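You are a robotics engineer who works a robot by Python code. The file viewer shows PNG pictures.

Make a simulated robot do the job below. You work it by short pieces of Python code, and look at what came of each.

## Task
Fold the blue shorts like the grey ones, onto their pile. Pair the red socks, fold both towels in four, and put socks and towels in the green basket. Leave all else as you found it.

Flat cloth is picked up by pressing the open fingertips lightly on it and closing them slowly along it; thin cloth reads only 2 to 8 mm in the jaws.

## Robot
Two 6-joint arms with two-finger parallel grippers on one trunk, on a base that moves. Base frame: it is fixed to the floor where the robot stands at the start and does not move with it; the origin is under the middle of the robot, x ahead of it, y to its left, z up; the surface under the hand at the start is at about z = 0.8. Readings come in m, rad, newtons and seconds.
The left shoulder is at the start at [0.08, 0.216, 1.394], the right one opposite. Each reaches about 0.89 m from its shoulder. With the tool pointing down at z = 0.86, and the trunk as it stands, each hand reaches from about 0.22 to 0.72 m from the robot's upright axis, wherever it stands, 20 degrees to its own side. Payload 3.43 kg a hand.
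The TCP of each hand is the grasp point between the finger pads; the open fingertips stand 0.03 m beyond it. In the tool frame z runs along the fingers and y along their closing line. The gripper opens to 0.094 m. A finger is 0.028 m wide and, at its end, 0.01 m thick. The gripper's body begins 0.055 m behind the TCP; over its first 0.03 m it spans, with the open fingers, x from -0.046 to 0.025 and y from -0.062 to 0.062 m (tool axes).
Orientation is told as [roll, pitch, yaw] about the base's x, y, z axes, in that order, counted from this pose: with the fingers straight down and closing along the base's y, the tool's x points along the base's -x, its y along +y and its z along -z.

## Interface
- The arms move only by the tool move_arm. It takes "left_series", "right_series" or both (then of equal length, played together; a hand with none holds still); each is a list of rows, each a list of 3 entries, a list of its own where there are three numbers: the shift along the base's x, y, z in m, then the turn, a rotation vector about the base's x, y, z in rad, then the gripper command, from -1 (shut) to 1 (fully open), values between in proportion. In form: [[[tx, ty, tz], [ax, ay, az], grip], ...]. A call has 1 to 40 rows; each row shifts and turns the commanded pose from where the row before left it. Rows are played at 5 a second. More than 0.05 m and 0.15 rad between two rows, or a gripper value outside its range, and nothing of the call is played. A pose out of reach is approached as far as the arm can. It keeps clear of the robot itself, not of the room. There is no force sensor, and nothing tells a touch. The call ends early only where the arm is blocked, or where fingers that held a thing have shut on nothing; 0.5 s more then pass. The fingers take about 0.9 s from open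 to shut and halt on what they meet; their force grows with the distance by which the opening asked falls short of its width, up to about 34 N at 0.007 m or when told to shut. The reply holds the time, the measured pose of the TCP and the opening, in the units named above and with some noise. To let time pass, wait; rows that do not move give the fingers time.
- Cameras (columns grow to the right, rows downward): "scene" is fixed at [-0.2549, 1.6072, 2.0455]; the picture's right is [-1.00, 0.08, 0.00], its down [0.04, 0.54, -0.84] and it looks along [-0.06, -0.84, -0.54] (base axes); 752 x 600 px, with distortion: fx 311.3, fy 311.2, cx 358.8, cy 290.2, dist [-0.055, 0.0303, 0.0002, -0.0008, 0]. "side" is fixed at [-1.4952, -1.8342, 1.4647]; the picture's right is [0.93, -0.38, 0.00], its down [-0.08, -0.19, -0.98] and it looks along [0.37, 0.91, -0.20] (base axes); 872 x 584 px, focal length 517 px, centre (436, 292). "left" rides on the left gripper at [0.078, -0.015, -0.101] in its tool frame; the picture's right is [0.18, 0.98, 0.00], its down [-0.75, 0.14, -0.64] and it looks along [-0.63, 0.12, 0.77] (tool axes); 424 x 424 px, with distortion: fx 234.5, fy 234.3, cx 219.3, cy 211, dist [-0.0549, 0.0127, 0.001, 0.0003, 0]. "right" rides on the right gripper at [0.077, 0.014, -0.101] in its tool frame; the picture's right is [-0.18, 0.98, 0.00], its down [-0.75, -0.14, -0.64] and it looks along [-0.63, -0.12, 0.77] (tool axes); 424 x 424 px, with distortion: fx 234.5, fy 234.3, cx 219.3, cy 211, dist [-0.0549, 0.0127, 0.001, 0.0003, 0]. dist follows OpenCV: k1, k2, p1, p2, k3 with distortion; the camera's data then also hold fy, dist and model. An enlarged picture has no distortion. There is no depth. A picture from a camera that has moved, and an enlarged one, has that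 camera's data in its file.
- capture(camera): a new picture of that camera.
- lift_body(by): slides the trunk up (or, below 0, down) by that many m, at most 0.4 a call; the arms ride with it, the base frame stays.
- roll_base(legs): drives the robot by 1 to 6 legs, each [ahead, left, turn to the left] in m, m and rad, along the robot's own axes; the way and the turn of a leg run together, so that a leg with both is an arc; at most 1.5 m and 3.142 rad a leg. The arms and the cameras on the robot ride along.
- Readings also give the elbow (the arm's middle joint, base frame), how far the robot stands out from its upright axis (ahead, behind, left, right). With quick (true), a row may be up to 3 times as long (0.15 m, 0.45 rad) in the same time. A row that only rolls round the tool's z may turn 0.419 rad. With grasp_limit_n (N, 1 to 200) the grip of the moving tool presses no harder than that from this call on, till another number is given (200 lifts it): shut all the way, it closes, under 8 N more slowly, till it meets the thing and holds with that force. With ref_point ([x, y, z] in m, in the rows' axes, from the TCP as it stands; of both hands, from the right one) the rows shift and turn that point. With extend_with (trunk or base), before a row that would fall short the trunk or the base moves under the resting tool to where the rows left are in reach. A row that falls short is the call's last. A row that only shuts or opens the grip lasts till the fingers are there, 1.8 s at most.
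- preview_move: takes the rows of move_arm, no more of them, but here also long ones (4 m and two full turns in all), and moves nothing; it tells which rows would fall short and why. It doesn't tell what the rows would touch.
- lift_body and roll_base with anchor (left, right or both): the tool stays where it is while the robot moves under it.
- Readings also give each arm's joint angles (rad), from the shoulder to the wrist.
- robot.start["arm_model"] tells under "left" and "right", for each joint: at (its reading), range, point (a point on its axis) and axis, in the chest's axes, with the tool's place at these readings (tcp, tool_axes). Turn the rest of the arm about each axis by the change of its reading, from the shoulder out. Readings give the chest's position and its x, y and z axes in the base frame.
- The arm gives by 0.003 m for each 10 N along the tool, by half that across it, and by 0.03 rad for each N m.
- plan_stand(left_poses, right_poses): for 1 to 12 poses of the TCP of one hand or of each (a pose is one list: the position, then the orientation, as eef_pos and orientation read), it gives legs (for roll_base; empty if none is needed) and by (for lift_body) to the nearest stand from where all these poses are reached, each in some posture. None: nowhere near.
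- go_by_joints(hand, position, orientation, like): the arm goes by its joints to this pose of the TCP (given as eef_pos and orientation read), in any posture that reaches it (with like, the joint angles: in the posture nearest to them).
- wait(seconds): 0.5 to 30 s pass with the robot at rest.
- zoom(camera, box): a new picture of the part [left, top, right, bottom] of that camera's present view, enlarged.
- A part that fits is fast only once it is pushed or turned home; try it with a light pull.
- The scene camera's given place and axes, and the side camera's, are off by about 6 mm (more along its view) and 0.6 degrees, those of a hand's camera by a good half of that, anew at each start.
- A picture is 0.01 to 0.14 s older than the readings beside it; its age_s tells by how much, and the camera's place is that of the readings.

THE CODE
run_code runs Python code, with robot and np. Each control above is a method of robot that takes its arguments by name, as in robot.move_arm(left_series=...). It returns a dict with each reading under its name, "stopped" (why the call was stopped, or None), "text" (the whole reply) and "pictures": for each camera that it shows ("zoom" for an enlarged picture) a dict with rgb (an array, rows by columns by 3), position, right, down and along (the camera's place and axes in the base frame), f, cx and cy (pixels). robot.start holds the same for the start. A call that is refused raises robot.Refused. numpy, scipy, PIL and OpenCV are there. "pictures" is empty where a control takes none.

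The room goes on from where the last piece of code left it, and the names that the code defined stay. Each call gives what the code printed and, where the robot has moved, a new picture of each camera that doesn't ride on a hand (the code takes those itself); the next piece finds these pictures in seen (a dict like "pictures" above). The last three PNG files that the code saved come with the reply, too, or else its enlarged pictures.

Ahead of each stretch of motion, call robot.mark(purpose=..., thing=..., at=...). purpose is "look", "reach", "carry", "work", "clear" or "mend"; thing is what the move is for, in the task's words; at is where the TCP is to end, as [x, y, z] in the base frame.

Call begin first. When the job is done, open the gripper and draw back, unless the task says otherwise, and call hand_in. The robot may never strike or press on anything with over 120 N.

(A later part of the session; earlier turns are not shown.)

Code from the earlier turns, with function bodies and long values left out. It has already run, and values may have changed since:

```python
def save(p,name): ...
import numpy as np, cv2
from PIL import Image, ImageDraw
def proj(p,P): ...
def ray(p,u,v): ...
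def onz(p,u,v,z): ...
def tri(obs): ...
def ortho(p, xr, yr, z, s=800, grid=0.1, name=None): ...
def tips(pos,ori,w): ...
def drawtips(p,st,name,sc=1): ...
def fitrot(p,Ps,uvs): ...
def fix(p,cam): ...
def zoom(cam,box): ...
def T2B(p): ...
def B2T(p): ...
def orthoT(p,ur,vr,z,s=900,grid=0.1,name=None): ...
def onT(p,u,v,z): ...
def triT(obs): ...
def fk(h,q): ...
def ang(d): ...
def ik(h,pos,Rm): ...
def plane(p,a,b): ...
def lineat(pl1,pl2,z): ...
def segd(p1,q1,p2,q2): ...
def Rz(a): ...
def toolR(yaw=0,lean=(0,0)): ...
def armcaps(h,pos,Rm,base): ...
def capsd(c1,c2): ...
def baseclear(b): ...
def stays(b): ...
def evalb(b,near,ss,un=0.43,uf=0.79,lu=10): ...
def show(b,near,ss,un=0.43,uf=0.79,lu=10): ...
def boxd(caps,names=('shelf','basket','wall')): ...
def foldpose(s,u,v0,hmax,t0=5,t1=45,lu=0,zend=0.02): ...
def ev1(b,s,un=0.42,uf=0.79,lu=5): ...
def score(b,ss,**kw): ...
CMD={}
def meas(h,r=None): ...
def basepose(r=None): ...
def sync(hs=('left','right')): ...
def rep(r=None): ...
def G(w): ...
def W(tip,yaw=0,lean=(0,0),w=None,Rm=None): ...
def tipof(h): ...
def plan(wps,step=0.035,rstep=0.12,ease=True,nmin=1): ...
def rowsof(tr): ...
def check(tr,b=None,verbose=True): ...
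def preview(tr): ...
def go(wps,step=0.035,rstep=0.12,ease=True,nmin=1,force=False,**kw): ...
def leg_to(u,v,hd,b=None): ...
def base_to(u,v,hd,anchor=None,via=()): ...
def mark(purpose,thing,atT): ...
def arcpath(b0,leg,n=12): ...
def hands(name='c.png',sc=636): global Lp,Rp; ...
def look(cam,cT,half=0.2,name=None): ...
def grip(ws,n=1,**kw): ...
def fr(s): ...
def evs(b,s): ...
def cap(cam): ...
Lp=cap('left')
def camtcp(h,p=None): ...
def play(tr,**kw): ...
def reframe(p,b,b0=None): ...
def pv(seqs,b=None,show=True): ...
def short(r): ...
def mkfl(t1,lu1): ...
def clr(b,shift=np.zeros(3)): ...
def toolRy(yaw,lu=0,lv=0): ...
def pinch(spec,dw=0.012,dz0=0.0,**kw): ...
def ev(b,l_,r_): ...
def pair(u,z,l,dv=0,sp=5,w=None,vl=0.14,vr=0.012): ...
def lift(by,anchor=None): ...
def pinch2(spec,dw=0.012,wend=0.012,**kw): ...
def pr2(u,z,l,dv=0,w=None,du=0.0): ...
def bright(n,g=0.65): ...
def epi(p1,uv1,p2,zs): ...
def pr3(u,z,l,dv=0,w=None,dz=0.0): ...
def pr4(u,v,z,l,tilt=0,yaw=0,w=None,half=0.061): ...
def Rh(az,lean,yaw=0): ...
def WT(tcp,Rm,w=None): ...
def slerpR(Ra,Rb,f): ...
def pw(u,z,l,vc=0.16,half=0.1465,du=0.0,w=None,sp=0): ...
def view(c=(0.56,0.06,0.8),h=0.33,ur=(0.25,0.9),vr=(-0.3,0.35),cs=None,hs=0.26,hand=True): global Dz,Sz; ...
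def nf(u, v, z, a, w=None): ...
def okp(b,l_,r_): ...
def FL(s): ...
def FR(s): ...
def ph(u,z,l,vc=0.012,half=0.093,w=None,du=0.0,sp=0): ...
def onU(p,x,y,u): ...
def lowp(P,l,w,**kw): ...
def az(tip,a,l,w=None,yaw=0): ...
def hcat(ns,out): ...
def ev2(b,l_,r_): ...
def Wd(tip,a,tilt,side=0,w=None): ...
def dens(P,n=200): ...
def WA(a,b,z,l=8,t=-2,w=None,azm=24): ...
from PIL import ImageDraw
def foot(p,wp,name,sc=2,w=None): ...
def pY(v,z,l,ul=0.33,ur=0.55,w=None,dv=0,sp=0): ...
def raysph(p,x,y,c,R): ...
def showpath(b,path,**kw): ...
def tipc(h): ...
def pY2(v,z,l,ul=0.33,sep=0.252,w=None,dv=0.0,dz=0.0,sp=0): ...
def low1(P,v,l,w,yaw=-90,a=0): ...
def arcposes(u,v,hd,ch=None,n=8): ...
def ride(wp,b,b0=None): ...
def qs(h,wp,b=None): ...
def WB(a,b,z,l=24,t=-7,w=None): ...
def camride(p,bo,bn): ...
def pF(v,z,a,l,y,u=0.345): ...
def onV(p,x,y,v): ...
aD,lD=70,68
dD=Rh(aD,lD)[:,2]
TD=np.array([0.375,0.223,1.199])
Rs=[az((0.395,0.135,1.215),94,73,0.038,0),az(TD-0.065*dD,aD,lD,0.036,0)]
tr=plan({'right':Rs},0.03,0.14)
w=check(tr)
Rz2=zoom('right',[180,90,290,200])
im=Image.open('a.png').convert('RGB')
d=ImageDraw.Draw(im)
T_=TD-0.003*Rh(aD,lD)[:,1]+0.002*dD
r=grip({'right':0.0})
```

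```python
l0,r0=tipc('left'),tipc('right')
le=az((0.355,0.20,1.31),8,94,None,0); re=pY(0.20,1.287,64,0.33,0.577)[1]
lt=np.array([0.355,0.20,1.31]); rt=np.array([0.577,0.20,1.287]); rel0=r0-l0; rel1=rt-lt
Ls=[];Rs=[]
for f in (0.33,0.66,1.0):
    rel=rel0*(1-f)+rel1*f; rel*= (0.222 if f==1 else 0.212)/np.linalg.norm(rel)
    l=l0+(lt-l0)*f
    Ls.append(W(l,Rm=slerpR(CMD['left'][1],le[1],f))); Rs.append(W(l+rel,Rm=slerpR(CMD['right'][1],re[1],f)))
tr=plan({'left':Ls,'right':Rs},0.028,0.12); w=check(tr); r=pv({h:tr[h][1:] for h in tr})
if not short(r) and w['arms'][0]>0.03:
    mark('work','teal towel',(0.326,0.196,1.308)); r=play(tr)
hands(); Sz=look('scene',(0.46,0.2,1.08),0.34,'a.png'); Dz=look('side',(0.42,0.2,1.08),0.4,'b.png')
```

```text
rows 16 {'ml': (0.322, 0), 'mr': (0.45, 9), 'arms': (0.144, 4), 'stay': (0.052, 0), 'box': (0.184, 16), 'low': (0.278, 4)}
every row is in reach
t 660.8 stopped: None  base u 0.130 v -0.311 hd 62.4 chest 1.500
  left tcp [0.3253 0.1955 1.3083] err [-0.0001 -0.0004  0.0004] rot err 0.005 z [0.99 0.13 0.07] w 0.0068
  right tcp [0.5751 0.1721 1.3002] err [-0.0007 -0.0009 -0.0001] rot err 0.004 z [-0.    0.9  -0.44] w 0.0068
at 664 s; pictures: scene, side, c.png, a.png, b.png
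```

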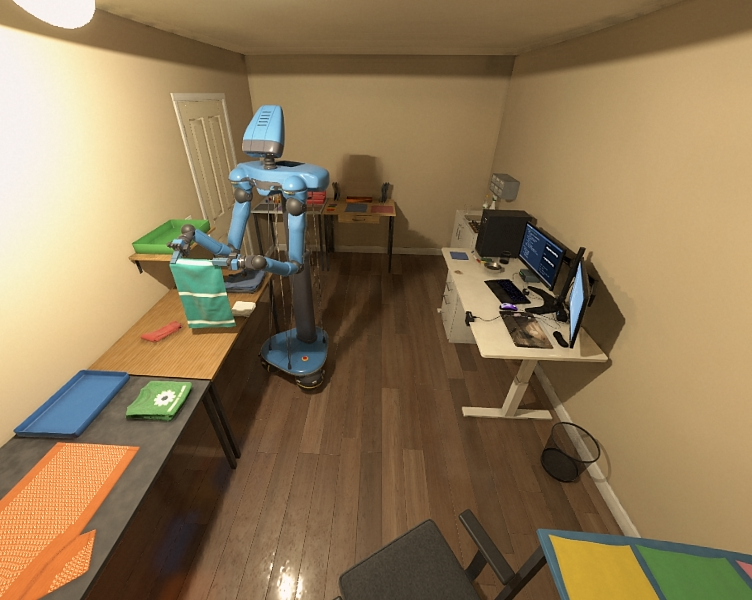

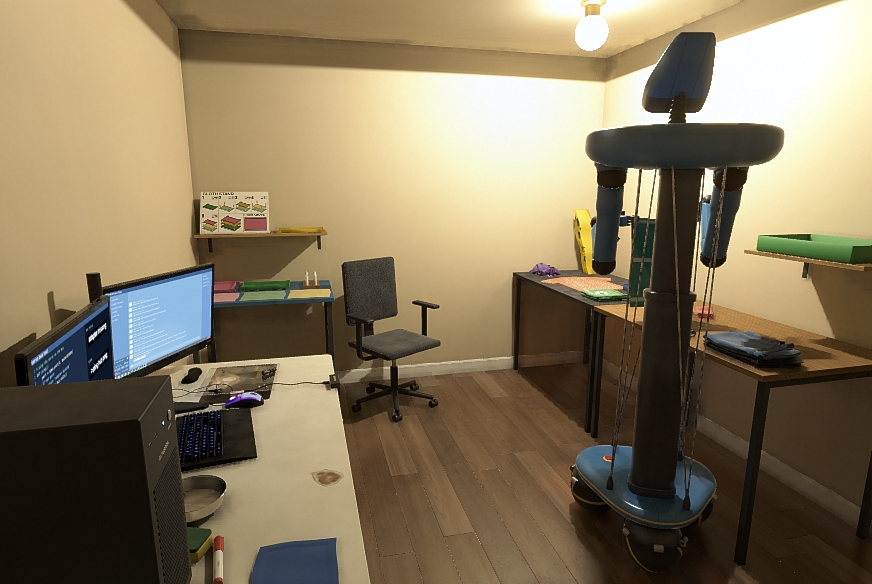

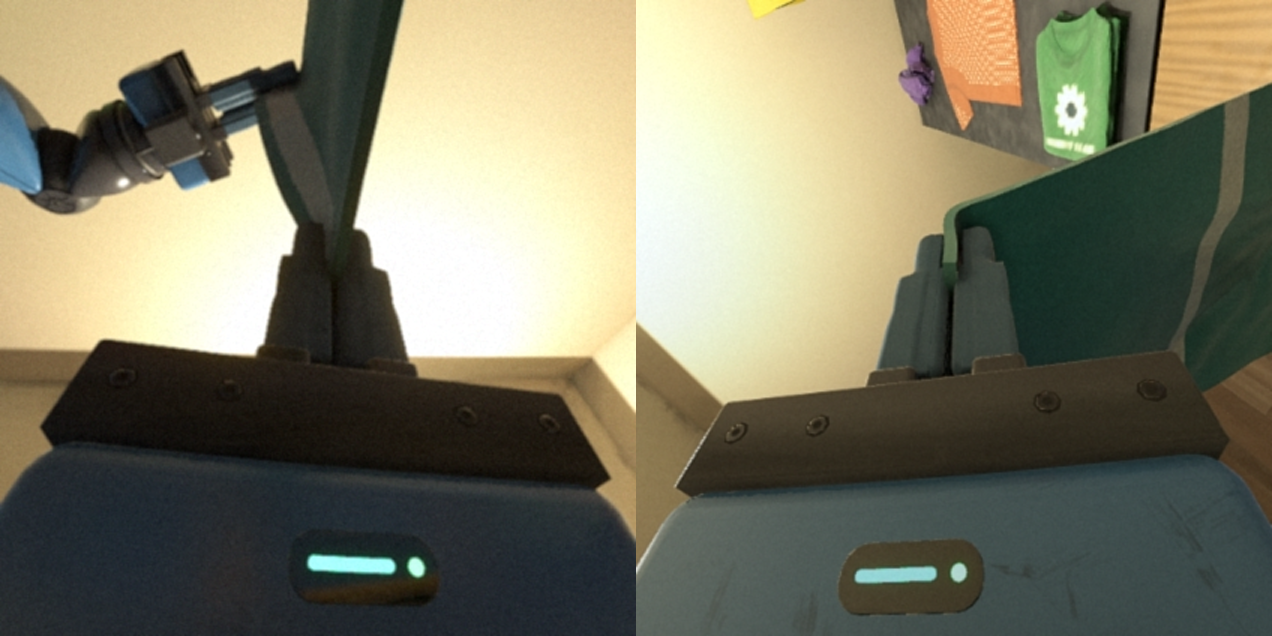

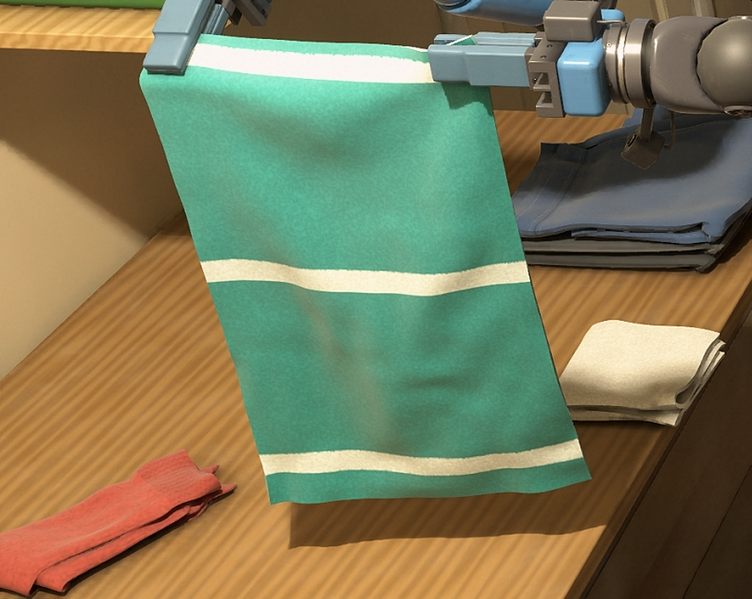

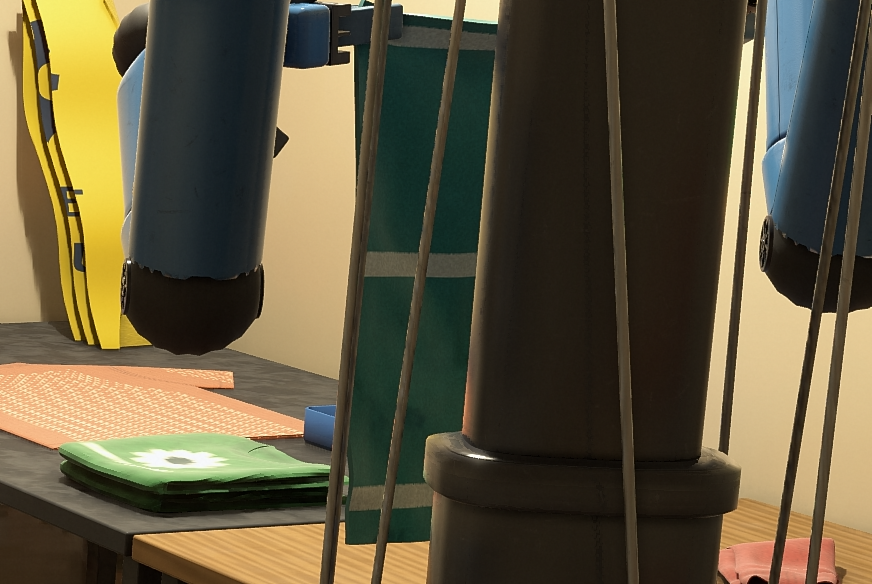

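```python
Bn=triT([(Sz,592,480),(Dz,345,544)]); print(Bn, onV(Sz,271,503,0.20), onV(Sz,592,480,0.20),onV(Sz,526,271,0.2),onV(Sz,203,272,0.2),onV(Sz,490,90,0.2),onV(Sz,142,80,0.205))
b0=basepose()
def pT(v,z,a,ll,y,lr,ul=0.355,sep=0.228,dv=0.0,dz=-0.022,w=None):
    return az((ul,v,z),a,ll,w,y),pY(v+dv,z+dz,lr,0.33,ul+sep,w)[1]
for ch,path in [(1.5,[(0.18,1.25,8,94,0,62),(0.22,1.21,12,92,0,58),(0.33,1.13,25,92,-5,55),(0.40,1.11,30,90,-10,55)]),(1.39,[(0.40,1.0,30,90,-10,55),(0.45,0.98,32,88,-10,50),(0.35,0.99,20,88,0,52),(0.26,0.93,10,85,-30,56),(0.21,0.86,3,82,-55,58),(0.20,0.83,0,80,-60,58)])]:
    for p in path:
        l_,r_=pT(*p); b=b0[:3]+(ch,); print(ch,p,ev2(b,l_,r_),qs('left',l_,b))
```

```text
(array([0.3331, 0.1755, 0.8715]), array([0.0008, 0.0008])) [0.6216 0.2    0.8517] [0.3193 0.2    0.8931] [0.3271 0.2    1.1133] [0.6037 0.2    1.1011] [0.3162 0.2    1.2824] [0.5904 0.205  1.2846]
1.5 (0.18, 1.25, 8, 94, 0, 62) {'m': (0.52, 0.51), 'arms': 0.188, 'stay': (0.149, 0.084), 'box': (0.453, 0.156), 'low': (0.358, 0.22)} (array([ 0.01, -0.05,  2.05, -1.36,  0.99,  1.1 ]), 0.52, 0.419)
1.5 (0.22, 1.21, 12, 92, 0, 58) {'m': (0.66, 0.69), 'arms': 0.187, 'stay': (0.152, 0.084), 'box': (0.471, 0.169), 'low': (0.324, 0.229)} (array([ 0.03, -0.01,  1.9 , -1.37,  0.94,  1.2 ]), 0.66, 0.456)
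1.5 (0.33, 1.13, 25, 92, -5, 55) {'m': (1.03, 0.78), 'arms': 0.186, 'stay': (0.176, 0.084), 'box': (0.526, 0.187), 'low': (0.245, 0.282)} (array([ 0.06,  0.14,  1.47, -1.58,  0.71,  1.64]), 1.1, 0.555)
1.5 (0.4, 1.11, 30, 90, -10, 55) {'m': (0.66, 0.25), 'arms': 0.185, 'stay': (0.206, 0.084), 'box': (0.558, 0.211), 'low': (0.23, 0.278)} (array([ 0.09,  0.3 ,  1.21, -1.64,  0.66,  1.84]), 1.16, 0.601)
1.39 (0.4, 1.0, 30, 90, -10, 55) {'m': (0.66, 0.25), 'arms': 0.185, 'stay': (0.203, 0.084), 'box': (0.576, 0.203), 'low': (0.136, 0.168)} (array([ 0.09,  0.3 ,  1.21, -1.64,  0.66,  1.84]), 1.16, 0.601)
1.39 (0.45, 0.98, 32, 88, -10, 50) (0.34, -1) (array([ 0.11,  0.46,  0.93, -1.75,  0.66,  2.  ]), 0.9, 0.641)
1.39 (0.35, 0.99, 20, 88, 0, 52) {'m': (0.76, 0.53), 'arms': 0.186, 'stay': (0.194, 0.084), 'box': (0.567, 0.195), 'low': (0.139, 0.164)} (array([ 0.11,  0.24,  1.29, -1.56,  0.85,  1.59]), 1.15, 0.589)
1.39 (0.26, 0.93, 10, 85, -30, 56) {'m': (0.78, 0.7), 'arms': 0.187, 'stay': (0.167, 0.084), 'box': (0.541, 0.184), 'low': (0.118, 0.096)} (array([ 0.09,  0.12,  1.3 , -1.56,  1.  ,  2.22]), 0.78, 0.587)
1.39 (0.21, 0.86, 3, 82, -55, 58) {'m': (0.15, 0.41), 'arms': 0.188, 'stay': (0.166, 0.083), 'box': (0.547, 0.211), 'low': (0.072, 0.022)} (array([ 0.07,  0.13,  1.1 , -1.59,  1.09,  2.85]), 0.15, 0.619)
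1.39 (0.2, 0.83, 0, 80, -60, 58) {'m': (-0.02, 0.27), 'arms': 0.188, 'stay': (0.175, 0.083), 'box': (0.558, 0.228), 'low': (0.065, -0.008)} (array([ 0.07,  0.17,  0.96, -1.58,  1.13,  3.02]), -0.02, 0.638)
at 664 s; pictures: none, as the robot has not moved
```

```python
def pT(v,z,a,ll,y,lr,dv=0.0,dz=-0.022,ul=0.344,sep=0.22,w=None):
    return az((ul,v,z),a,ll,w,y),pY(v+dv,z+dz,lr,0.33,ul+sep,w)[1]
for ch in (1.435,1.42):
  for p in [(0.19,1.245,8,94,0,68),(0.215,1.21,12,92,0,64),(0.32,1.115,24,92,-5,62),(0.43,1.025,32,90,-10,62),(0.33,1.0,20,88,10,58,0.01,-0.02),(0.25,0.94,10,85,-20,57,0.02,-0.012),(0.205,0.87,4,82,-45,58,0.023,-0.004),(0.195,0.832,2,80,-55,58,0.023,0),(0.195,0.832,2,80,-55,58,-0.03,0.002)]:
        l_,r_=pT(*p); b=b0[:3]+(ch,); print(ch,p,ev2(b,l_,r_))
```

```text
1.435 (0.19, 1.245, 8, 94, 0, 68) {'m': (0.4, 0.43), 'arms': 0.182, 'stay': (0.154, 0.084), 'box': (0.467, 0.161), 'low': (0.357, 0.162)}
1.435 (0.215, 1.21, 12, 92, 0, 64) {'m': (0.48, 0.54), 'arms': 0.181, 'stay': (0.153, 0.084), 'box': (0.477, 0.168), 'low': (0.328, 0.167)}
1.435 (0.32, 1.115, 24, 92, -5, 62) {'m': (0.9, 0.94), 'arms': 0.179, 'stay': (0.168, 0.084), 'box': (0.533, 0.188), 'low': (0.236, 0.2)}
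1.435 (0.43, 1.025, 32, 90, -10, 62) {'m': (0.44, 0.03), 'arms': 0.178, 'stay': (0.207, 0.084), 'box': (0.593, 0.218), 'low': (0.161, 0.179)}
1.435 (0.33, 1.0, 20, 88, 10, 58, 0.01, -0.02) {'m': (0.7, 0.52), 'arms': 0.176, 'stay': (0.187, 0.084), 'box': (0.562, 0.199), 'low': (0.153, 0.164)}
1.435 (0.25, 0.94, 10, 85, -20, 57, 0.02, -0.012) {'m': (0.63, 0.67), 'arms': 0.176, 'stay': (0.17, 0.084), 'box': (0.539, 0.191), 'low': (0.135, 0.114)}
1.435 (0.205, 0.87, 4, 82, -45, 58, 0.023, -0.004) {'m': (0.17, 0.39), 'arms': 0.176, 'stay': (0.176, 0.083), 'box': (0.547, 0.207), 'low': (0.088, 0.05)}
1.435 (0.195, 0.832, 2, 80, -55, 58, 0.023, 0) {'m': (-0.13, 0.2), 'arms': 0.177, 'stay': (0.193, 0.084), 'box': (0.562, 0.221), 'low': (0.075, 0.016)}
1.435 (0.195, 0.832, 2, 80, -55, 58, -0.03, 0.002) {'m': (-0.13, 0.22), 'arms': 0.193, 'stay': (0.193, 0.082), 'box': (0.562, 0.217), 'low': (0.075, 0.018)}
1.42 (0.19, 1.245, 8, 94, 0, 68) {'m': (0.37, 0.41), 'arms': 0.182, 'stay': (0.156, 0.084), 'box': (0.467, 0.161), 'low': (0.357, 0.153)}
1.42 (0.215, 1.21, 12, 92, 0, 64) {'m': (0.45, 0.53), 'arms': 0.181, 'stay': (0.154, 0.084), 'box': (0.477, 0.167), 'low': (0.328, 0.157)}
1.42 (0.32, 1.115, 24, 92, -5, 62) {'m': (0.86, 0.96), 'arms': 0.179, 'stay': (0.168, 0.084), 'box': (0.533, 0.188), 'low': (0.236, 0.189)}
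1.42 (0.43, 1.025, 32, 90, -10, 62) {'m': (0.52, 0.09), 'arms': 0.178, 'stay': (0.207, 0.084), 'box': (0.593, 0.218), 'low': (0.161, 0.179)}
1.42 (0.33, 1.0, 20, 88, 10, 58, 0.01, -0.02) {'m': (0.78, 0.59), 'arms': 0.176, 'stay': (0.184, 0.084), 'box': (0.562, 0.2), 'low': (0.153, 0.164)}
1.42 (0.25, 0.94, 10, 85, -20, 57, 0.02, -0.012) {'m': (0.72, 0.71), 'arms': 0.176, 'stay': (0.166, 0.084), 'box': (0.539, 0.192), 'low': (0.135, 0.114)}
1.42 (0.205, 0.87, 4, 82, -45, 58, 0.023, -0.004) {'m': (0.25, 0.46), 'arms': 0.176, 'stay': (0.169, 0.083), 'box': (0.547, 0.208), 'low': (0.088, 0.05)}
1.42 (0.195, 0.832, 2, 80, -55, 58, 0.023, 0) {'m': (-0.06, 0.29), 'arms': 0.177, 'stay': (0.181, 0.083), 'box': (0.562, 0.224), 'low': (0.075, 0.016)}
1.42 (0.195, 0.832, 2, 80, -55, 58, -0.03, 0.002) {'m': (-0.06, 0.29), 'arms': 0.193, 'stay': (0.181, 0.082), 'box': (0.562, 0.217), 'low': (0.075, 0.018)}
at 664 s; pictures: none, as the robot has not moved
```

```python
mark('work','teal towel',(0.318,0.404,1.03))
lift(-0.065)
P=[pT(0.215,1.222,11,93,0,64,ul=0.348),pT(0.32,1.12,24,92,-5,63),pT(0.425,1.03,32,90,-10,65)]
seqs={'left':[p[0] for p in P],'right':[p[1] for p in P]}
tr=plan(seqs,[0.02,0.028,0.028]); w=check(tr); r=pv({h:tr[h][1:] for h in tr})
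if not short(r): r=play(tr)
view(c=(0.45,0.33,0.9),h=0.3,ur=(0.25,0.7),vr=(0.1,0.52),cs=(0.42,0.3,0.88),hs=0.3)
Image.fromarray(np.hstack([Sz['rgb'][:584],np.array(Image.open('b.png').convert('RGB'))])).save('b.png')
```

```text
t 665.9 stopped: None  base u 0.130 v -0.311 hd 62.4 chest 1.435
  left tcp [0.3251 0.1959 1.2434] err [0. 0. 0.] rot err 0.000 z [0.99 0.14 0.07] w 0.0068
  right tcp [0.5755 0.1729 1.2355] err [0. 0. 0.] rot err 0.000 z [-0.    0.9  -0.44] w 0.0068
rows 13 {'ml': (0.444, 0), 'mr': (0.08, 13), 'arms': (0.179, 13), 'stay': (0.084, 13), 'box': (0.166, 0), 'low': (0.165, 13)}
every row is in reach
t 669.8 stopped: None  base u 0.130 v -0.311 hd 62.4 chest 1.435
  left tcp [0.3186 0.4087 1.0301] err [ 0.0001 -0.0004  0.0001] rot err 0.007 z [0.85 0.53 0.  ] w 0.0068
  right tcp [0.5637 0.3968 1.0206] err [-0.0003 -0.001  -0.0001] rot err 0.002 z [ 0.    0.91 -0.42] w 0.0068
at 673 s; pictures: scene, side, a.png, c.png, b.png
```

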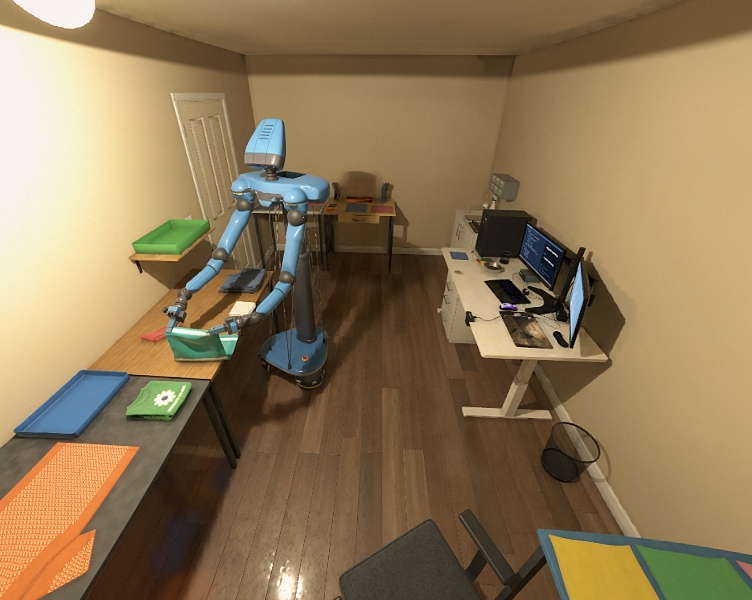

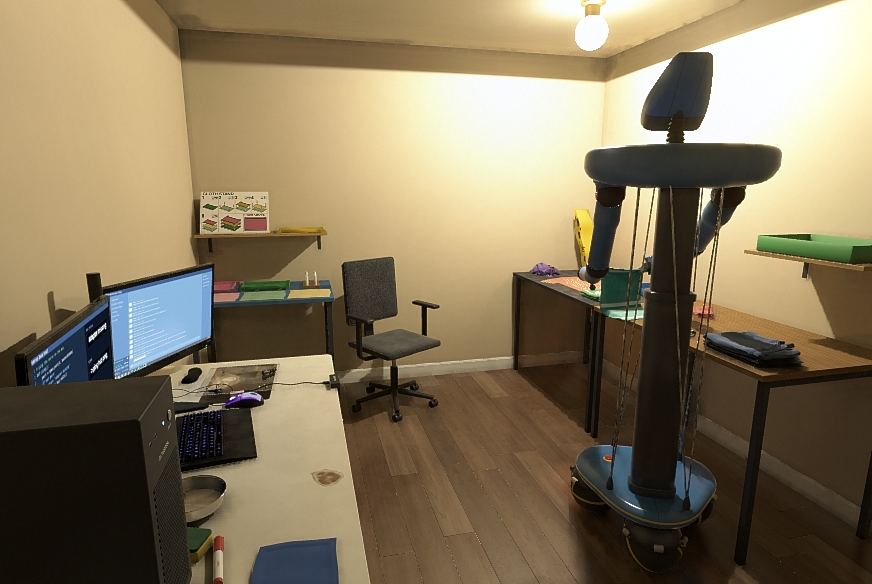

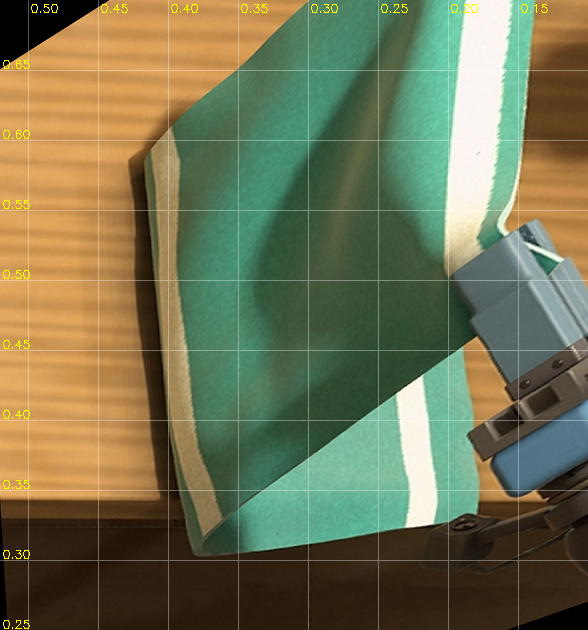

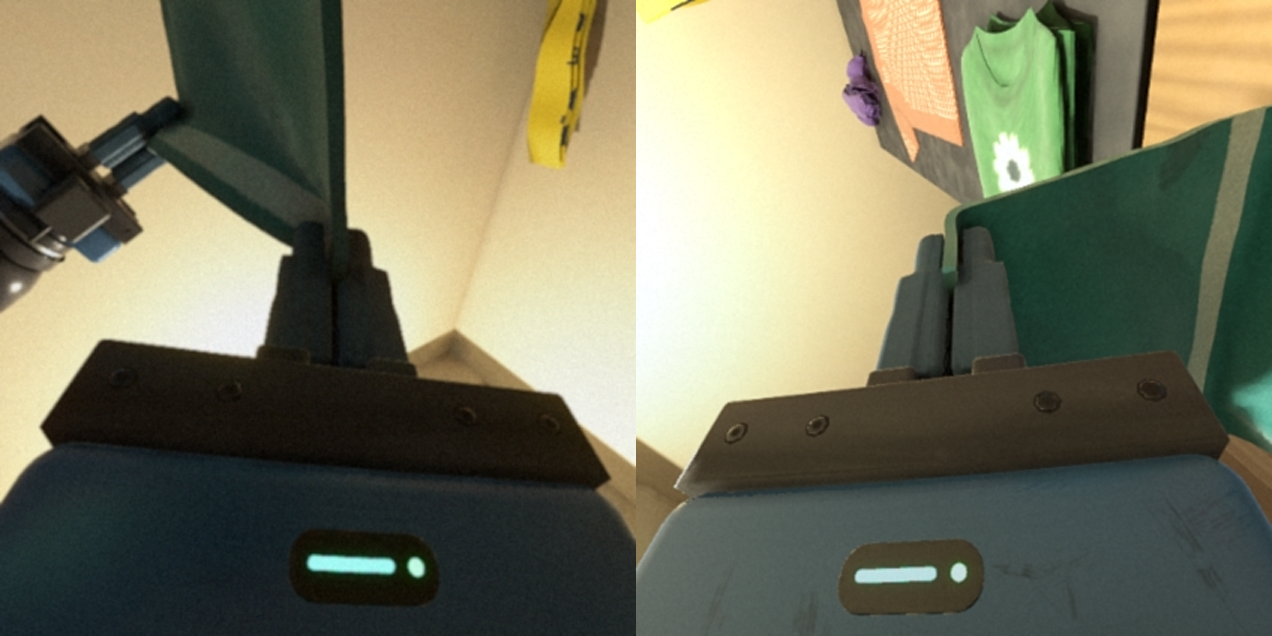

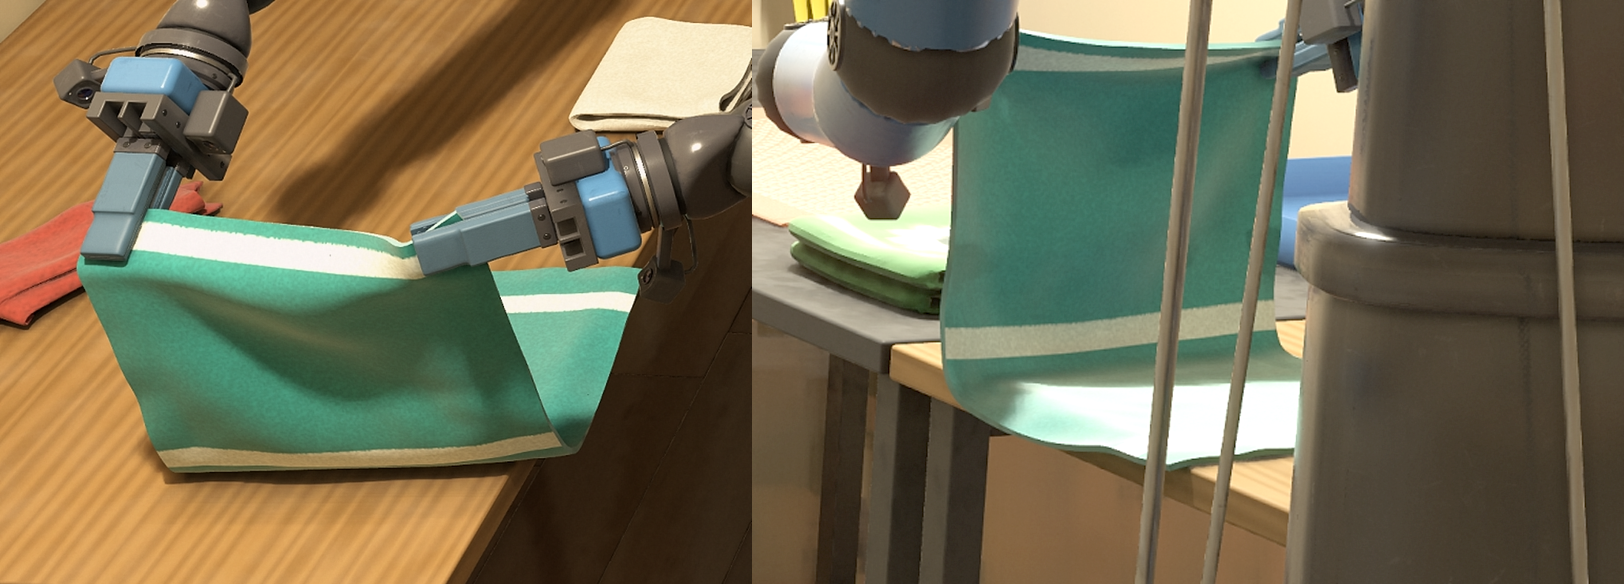

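```python
rot=np.radians(6.5); es=np.array([np.cos(rot),np.sin(rot)]); el=np.array([-np.sin(rot),np.cos(rot)]); K0=np.array([0.331,0.177])
def pG(s,z,a,ll,y,lr,ds=0.023,dz=0.0,w=None,dk=(0,0)):
    pl=K0+0.042*es+(0.014+s)*el; pr=K0+dk+0.26*es+(0.014+s+ds)*el
    return az((pl[0],pl[1],z),a,ll,w,y),az((pr[0],pr[1],z+dz),96.5,lr,w,90)
P=[pG(0.135,1.0,22,88,5,60,0.006,-0.02),pG(0.055,0.935,12,84,-20,58,0.016,-0.012),pG(0.016,0.875,8,80,-38,58,0.022,-0.004)]
fin=pG(0,0.83,7,78,-45,58)
seqs={'left':[p[0] for p in P],'right':[p[1] for p in P]}
tr=plan(seqs,0.027); w=check(tr); r=pv({'left':tr['left'][1:]+[fin[0]],'right':tr['right'][1:]+[fin[1]]}); print(ev2(basepose(),*fin),qs('left',fin[0]))
mark('work','teal towel',(0.342,0.192,0.836))
if not short(r): r=play(tr)
view(c=(0.45,0.3,0.84),h=0.24,ur=(0.25,0.7),vr=(0.1,0.52),cs=(0.42,0.27,0.84),hs=0.22)
Image.fromarray(np.hstack([Sz['rgb'][:584],np.array(Image.open('b.png').convert('RGB'))])).save('b.png')
```

```text
rows 12 {'ml': (0.364, 12), 'mr': (0.08, 0), 'arms': (0.175, 12), 'stay': (0.084, 12), 'box': (0.17, 9), 'low': (0.055, 12)}
right hand would fall short: row 13 (row 13: joint 6 at its end (1 is at the shoulder); short by 0.012 m and 0.0 rad; another posture of the arm reaches the last pose; with extend_with the robot looks for a place from which the rows are in reach)
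{'m': (0.06, -0.12), 'arms': 0.175, 'stay': (0.175, 0.084), 'box': (0.544, 0.186), 'low': (0.047, 0.014)} (array([-0.02,  0.2 ,  0.78, -1.75,  0.94,  2.94]), 0.06, 0.657)
at 679 s; pictures: scene, side, a.png, c.png, b.png
```

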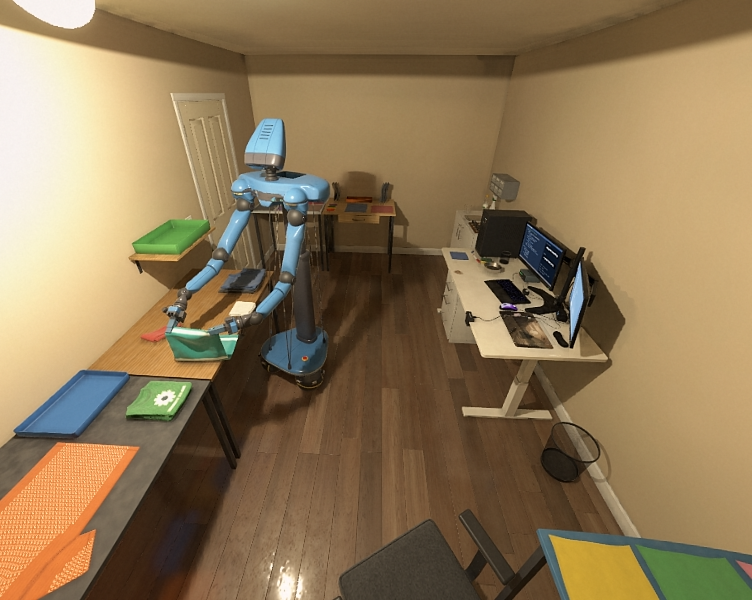

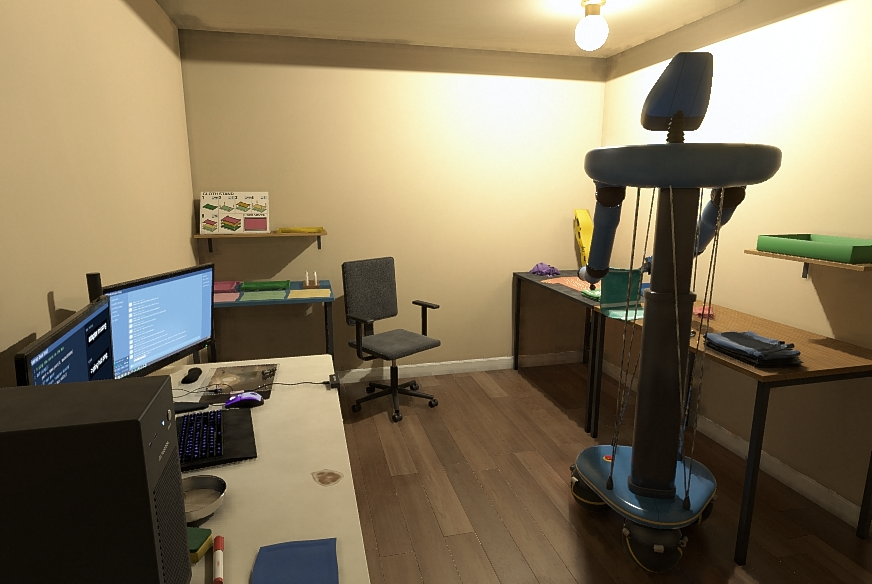

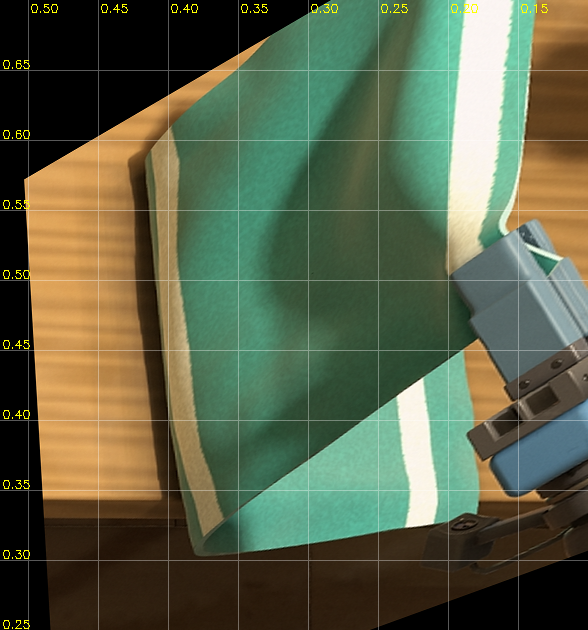

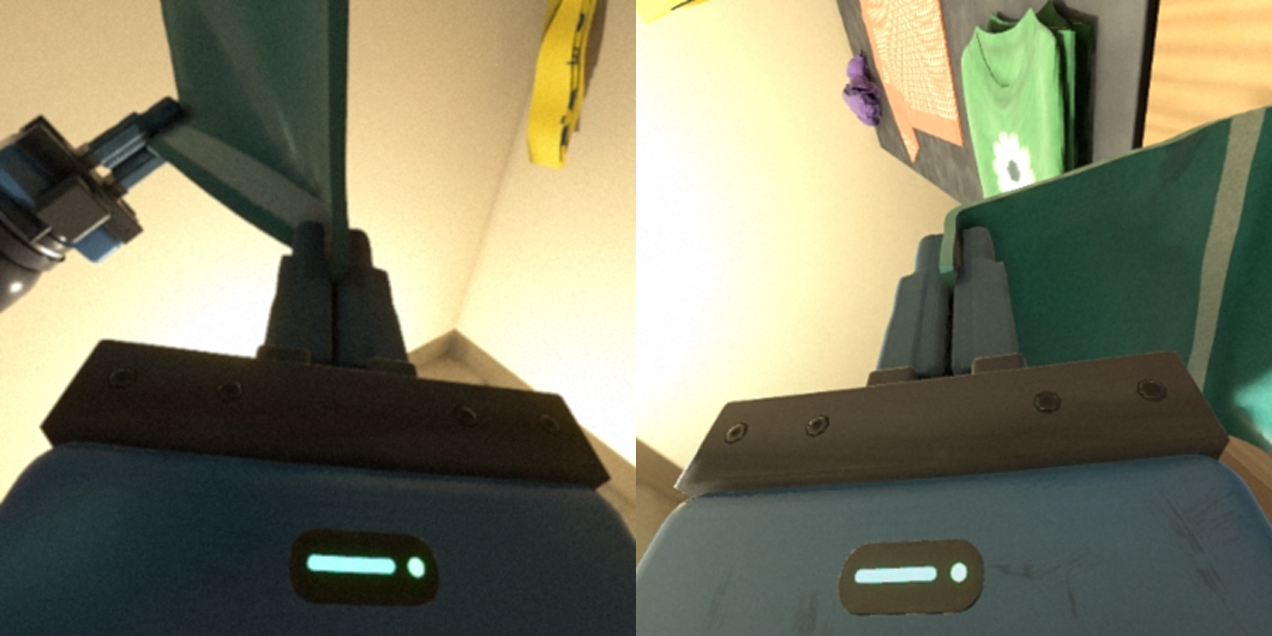

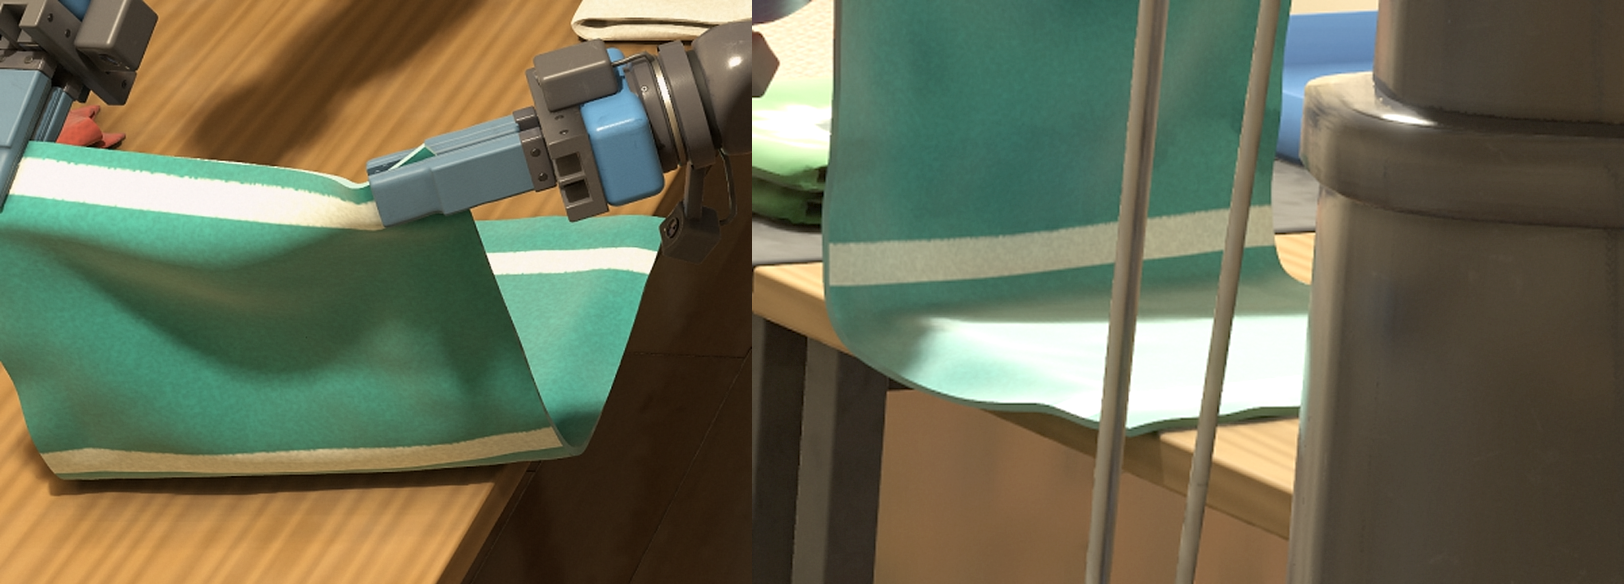

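```python
def pG(s,z,a,ll,y,lr,ds=0.023,dz=0.0,w=None,dk=(0,0),ar=90):
    pl=K0+0.042*es+(0.014+s)*el; pr=K0+dk+0.26*es+(0.014+s+ds)*el
    return az((pl[0],pl[1],z),a,ll,w,y),az((pr[0],pr[1],z+dz),ar,lr,w,90)
P=[pG(0.135,1.0,22,88,5,59,0.006,-0.02),pG(0.055,0.935,12,84,-20,55,0.016,-0.012),pG(0.016,0.875,8,80,-36,53,0.022,-0.004)]
fin=pG(0,0.83,7,77,-42,53); print(qs('right',fin[1]),qs('left',fin[0]))
seqs={'left':[p[0] for p in P],'right':[p[1] for p in P]}
tr=plan(seqs,0.027); w=check(tr); r=pv({'left':tr['left'][1:]+[fin[0]],'right':tr['right'][1:]+[fin[1]]})
if not short(r): r=play(tr)
view(c=(0.45,0.3,0.84),h=0.24,ur=(0.25,0.7),vr=(0.1,0.52),cs=(0.42,0.27,0.84),hs=0.22)
Image.fromarray(np.hstack([Sz['rgb'][:584],np.array(Image.open('b.png').convert('RGB'))])).save('b.png')
```

```text
(array([-0.04,  0.38,  0.85,  0.87,  0.55, -2.69]), 0.31, 0.65) (array([-0.02,  0.19,  0.81, -1.72,  0.93,  2.85]), 0.15, 0.654)
rows 12 {'ml': (0.399, 12), 'mr': (0.08, 0), 'arms': (0.164, 12), 'stay': (0.084, 12), 'box': (0.185, 9), 'low': (0.065, 12)}
every row is in reach
t 685.8 stopped: None  base u 0.130 v -0.311 hd 62.4 chest 1.435
  left tcp [0.3402 0.2067 0.8804] err [ 0.0002 -0.0007  0.0002] rot err 0.004 z [ 0.98  0.14 -0.17] w 0.0068
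  right tcp [0.5829 0.2331 0.8892] err [-0.0006 -0.001   0.0001] rot err 0.003 z [ 0.   0.8 -0.6] w 0.0068
at 689 s; pictures: scene, side, a.png, c.png, b.png
```

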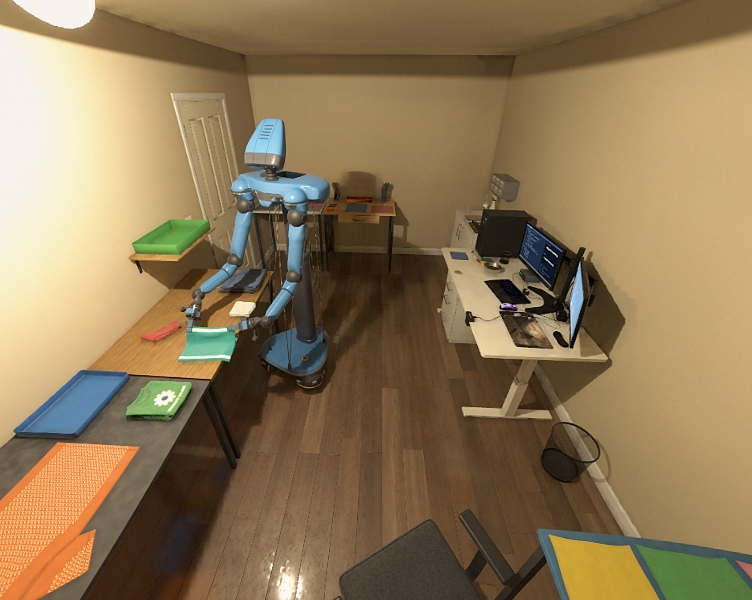

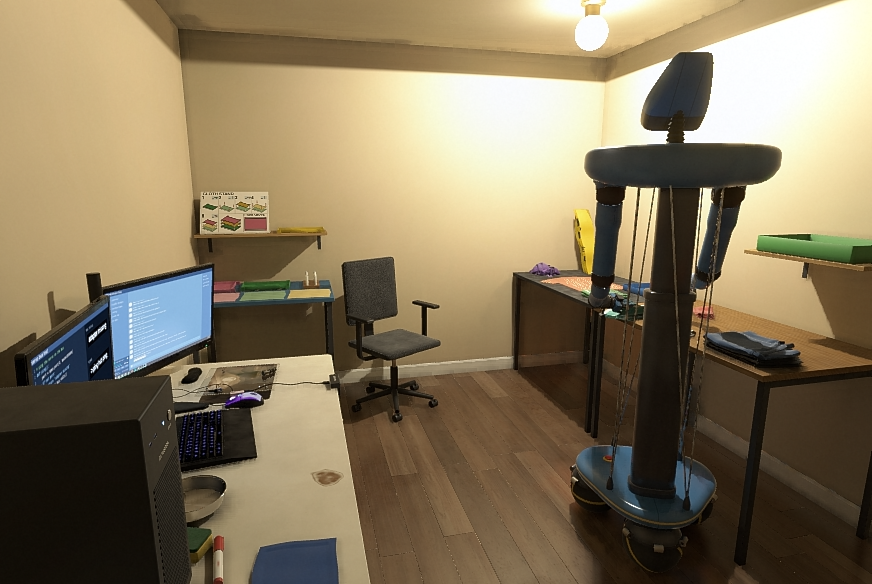

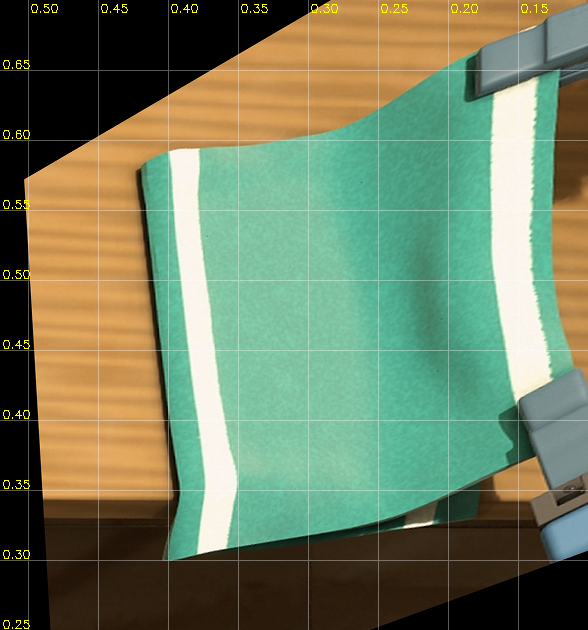

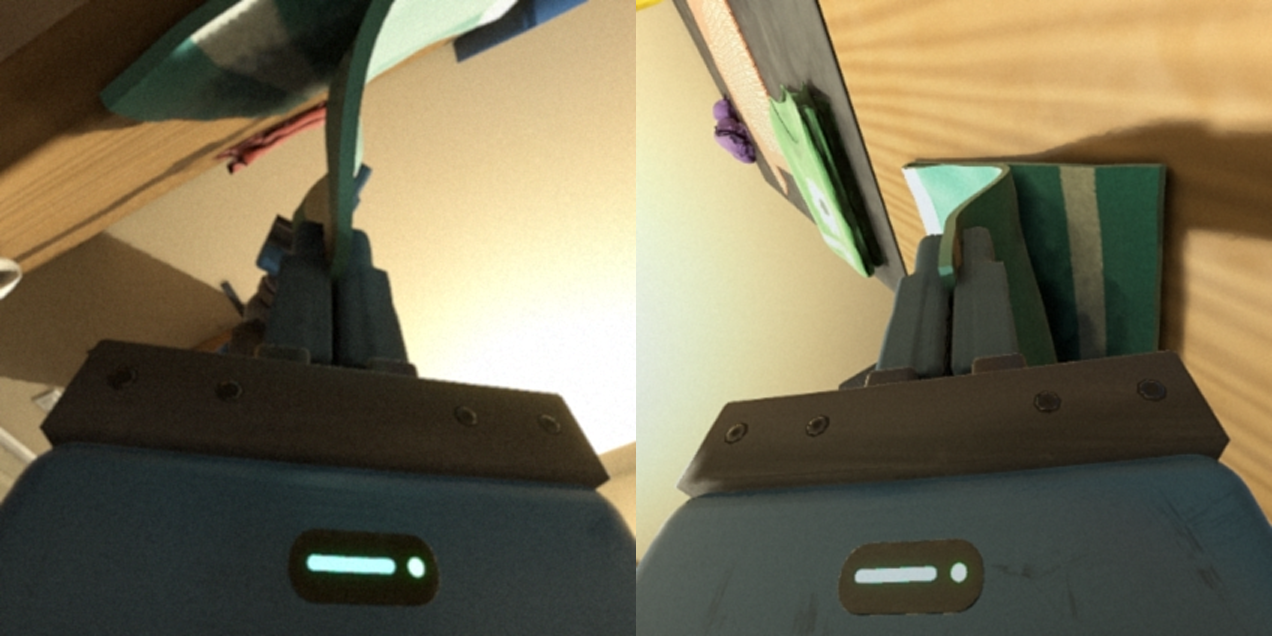

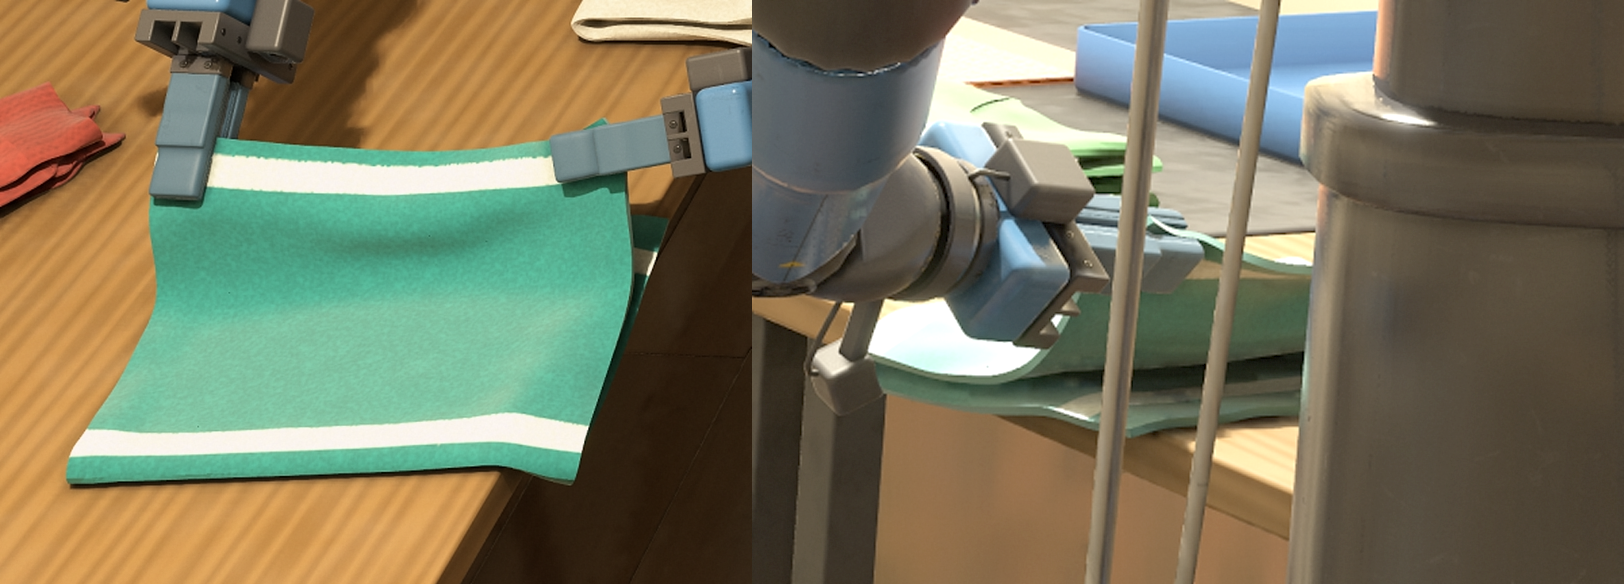

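```python
import inspect
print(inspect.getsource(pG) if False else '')
hands()
print(basepose())
print(tipc('left'), tipc('right'))
```

```text
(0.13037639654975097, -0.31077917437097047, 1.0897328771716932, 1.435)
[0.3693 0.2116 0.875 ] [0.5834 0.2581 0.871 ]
at 693 s; pictures: c.png
```

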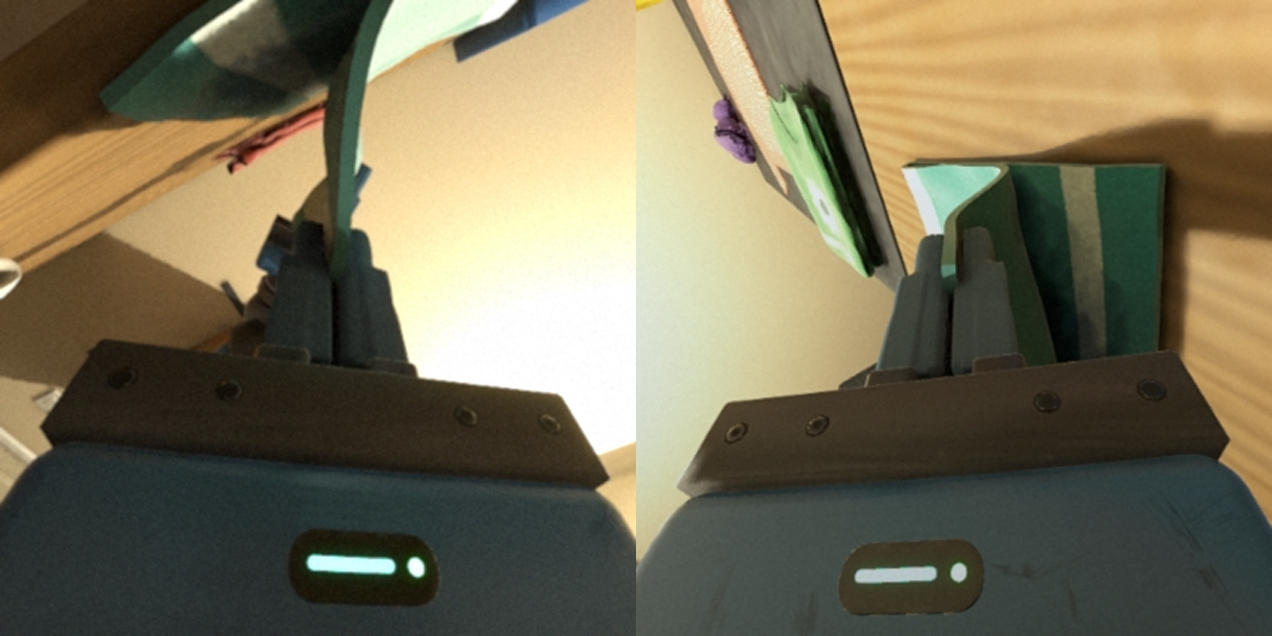

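```python
print(onT(Rp,(1165-636)/1.5,166/1.5,0.807))
print(onT(Lp,102/1.5,100/1.5,0.80))
fin=pG(0,0.83,7,77,-42,53)
print(fin)
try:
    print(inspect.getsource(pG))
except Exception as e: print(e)
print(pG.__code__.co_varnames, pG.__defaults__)
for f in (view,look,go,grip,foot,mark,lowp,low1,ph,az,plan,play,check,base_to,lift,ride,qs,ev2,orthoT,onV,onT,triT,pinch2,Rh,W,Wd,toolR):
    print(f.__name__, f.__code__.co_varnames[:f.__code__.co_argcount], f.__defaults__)
```

```text
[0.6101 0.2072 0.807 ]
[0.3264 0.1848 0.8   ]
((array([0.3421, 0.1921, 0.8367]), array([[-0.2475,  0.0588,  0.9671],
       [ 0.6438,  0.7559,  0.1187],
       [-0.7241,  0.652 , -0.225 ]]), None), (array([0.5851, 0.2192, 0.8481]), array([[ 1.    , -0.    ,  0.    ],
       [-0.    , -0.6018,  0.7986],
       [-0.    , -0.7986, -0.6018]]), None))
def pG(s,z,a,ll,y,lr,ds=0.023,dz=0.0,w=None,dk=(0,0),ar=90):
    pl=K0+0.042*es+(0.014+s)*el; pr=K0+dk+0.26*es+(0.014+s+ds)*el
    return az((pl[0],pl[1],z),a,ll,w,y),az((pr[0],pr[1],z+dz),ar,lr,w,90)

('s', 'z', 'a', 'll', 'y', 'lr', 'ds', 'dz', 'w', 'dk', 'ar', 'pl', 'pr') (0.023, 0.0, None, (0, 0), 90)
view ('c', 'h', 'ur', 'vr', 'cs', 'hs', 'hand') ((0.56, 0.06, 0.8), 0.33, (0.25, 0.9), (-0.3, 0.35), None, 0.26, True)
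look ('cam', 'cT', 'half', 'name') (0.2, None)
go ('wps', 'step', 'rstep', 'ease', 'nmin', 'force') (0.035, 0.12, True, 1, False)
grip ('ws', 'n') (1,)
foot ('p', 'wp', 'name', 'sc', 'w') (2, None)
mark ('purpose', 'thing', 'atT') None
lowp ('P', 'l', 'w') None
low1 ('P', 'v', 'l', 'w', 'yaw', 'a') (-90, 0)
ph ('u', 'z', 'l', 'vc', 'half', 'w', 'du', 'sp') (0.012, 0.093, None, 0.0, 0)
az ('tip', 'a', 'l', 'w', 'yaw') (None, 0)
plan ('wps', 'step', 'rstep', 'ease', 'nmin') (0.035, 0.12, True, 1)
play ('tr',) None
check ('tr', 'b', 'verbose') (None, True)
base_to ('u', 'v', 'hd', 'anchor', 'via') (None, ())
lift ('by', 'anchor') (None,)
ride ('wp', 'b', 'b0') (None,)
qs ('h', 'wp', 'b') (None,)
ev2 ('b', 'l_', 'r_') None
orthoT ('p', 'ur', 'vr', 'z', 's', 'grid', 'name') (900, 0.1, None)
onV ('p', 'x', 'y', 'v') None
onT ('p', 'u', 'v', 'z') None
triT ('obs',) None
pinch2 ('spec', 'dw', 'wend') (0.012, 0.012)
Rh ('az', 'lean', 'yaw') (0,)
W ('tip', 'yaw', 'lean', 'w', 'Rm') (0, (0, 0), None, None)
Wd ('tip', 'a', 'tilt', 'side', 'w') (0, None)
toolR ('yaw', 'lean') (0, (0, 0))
at 693 s; pictures: none, as the robot has not moved
```

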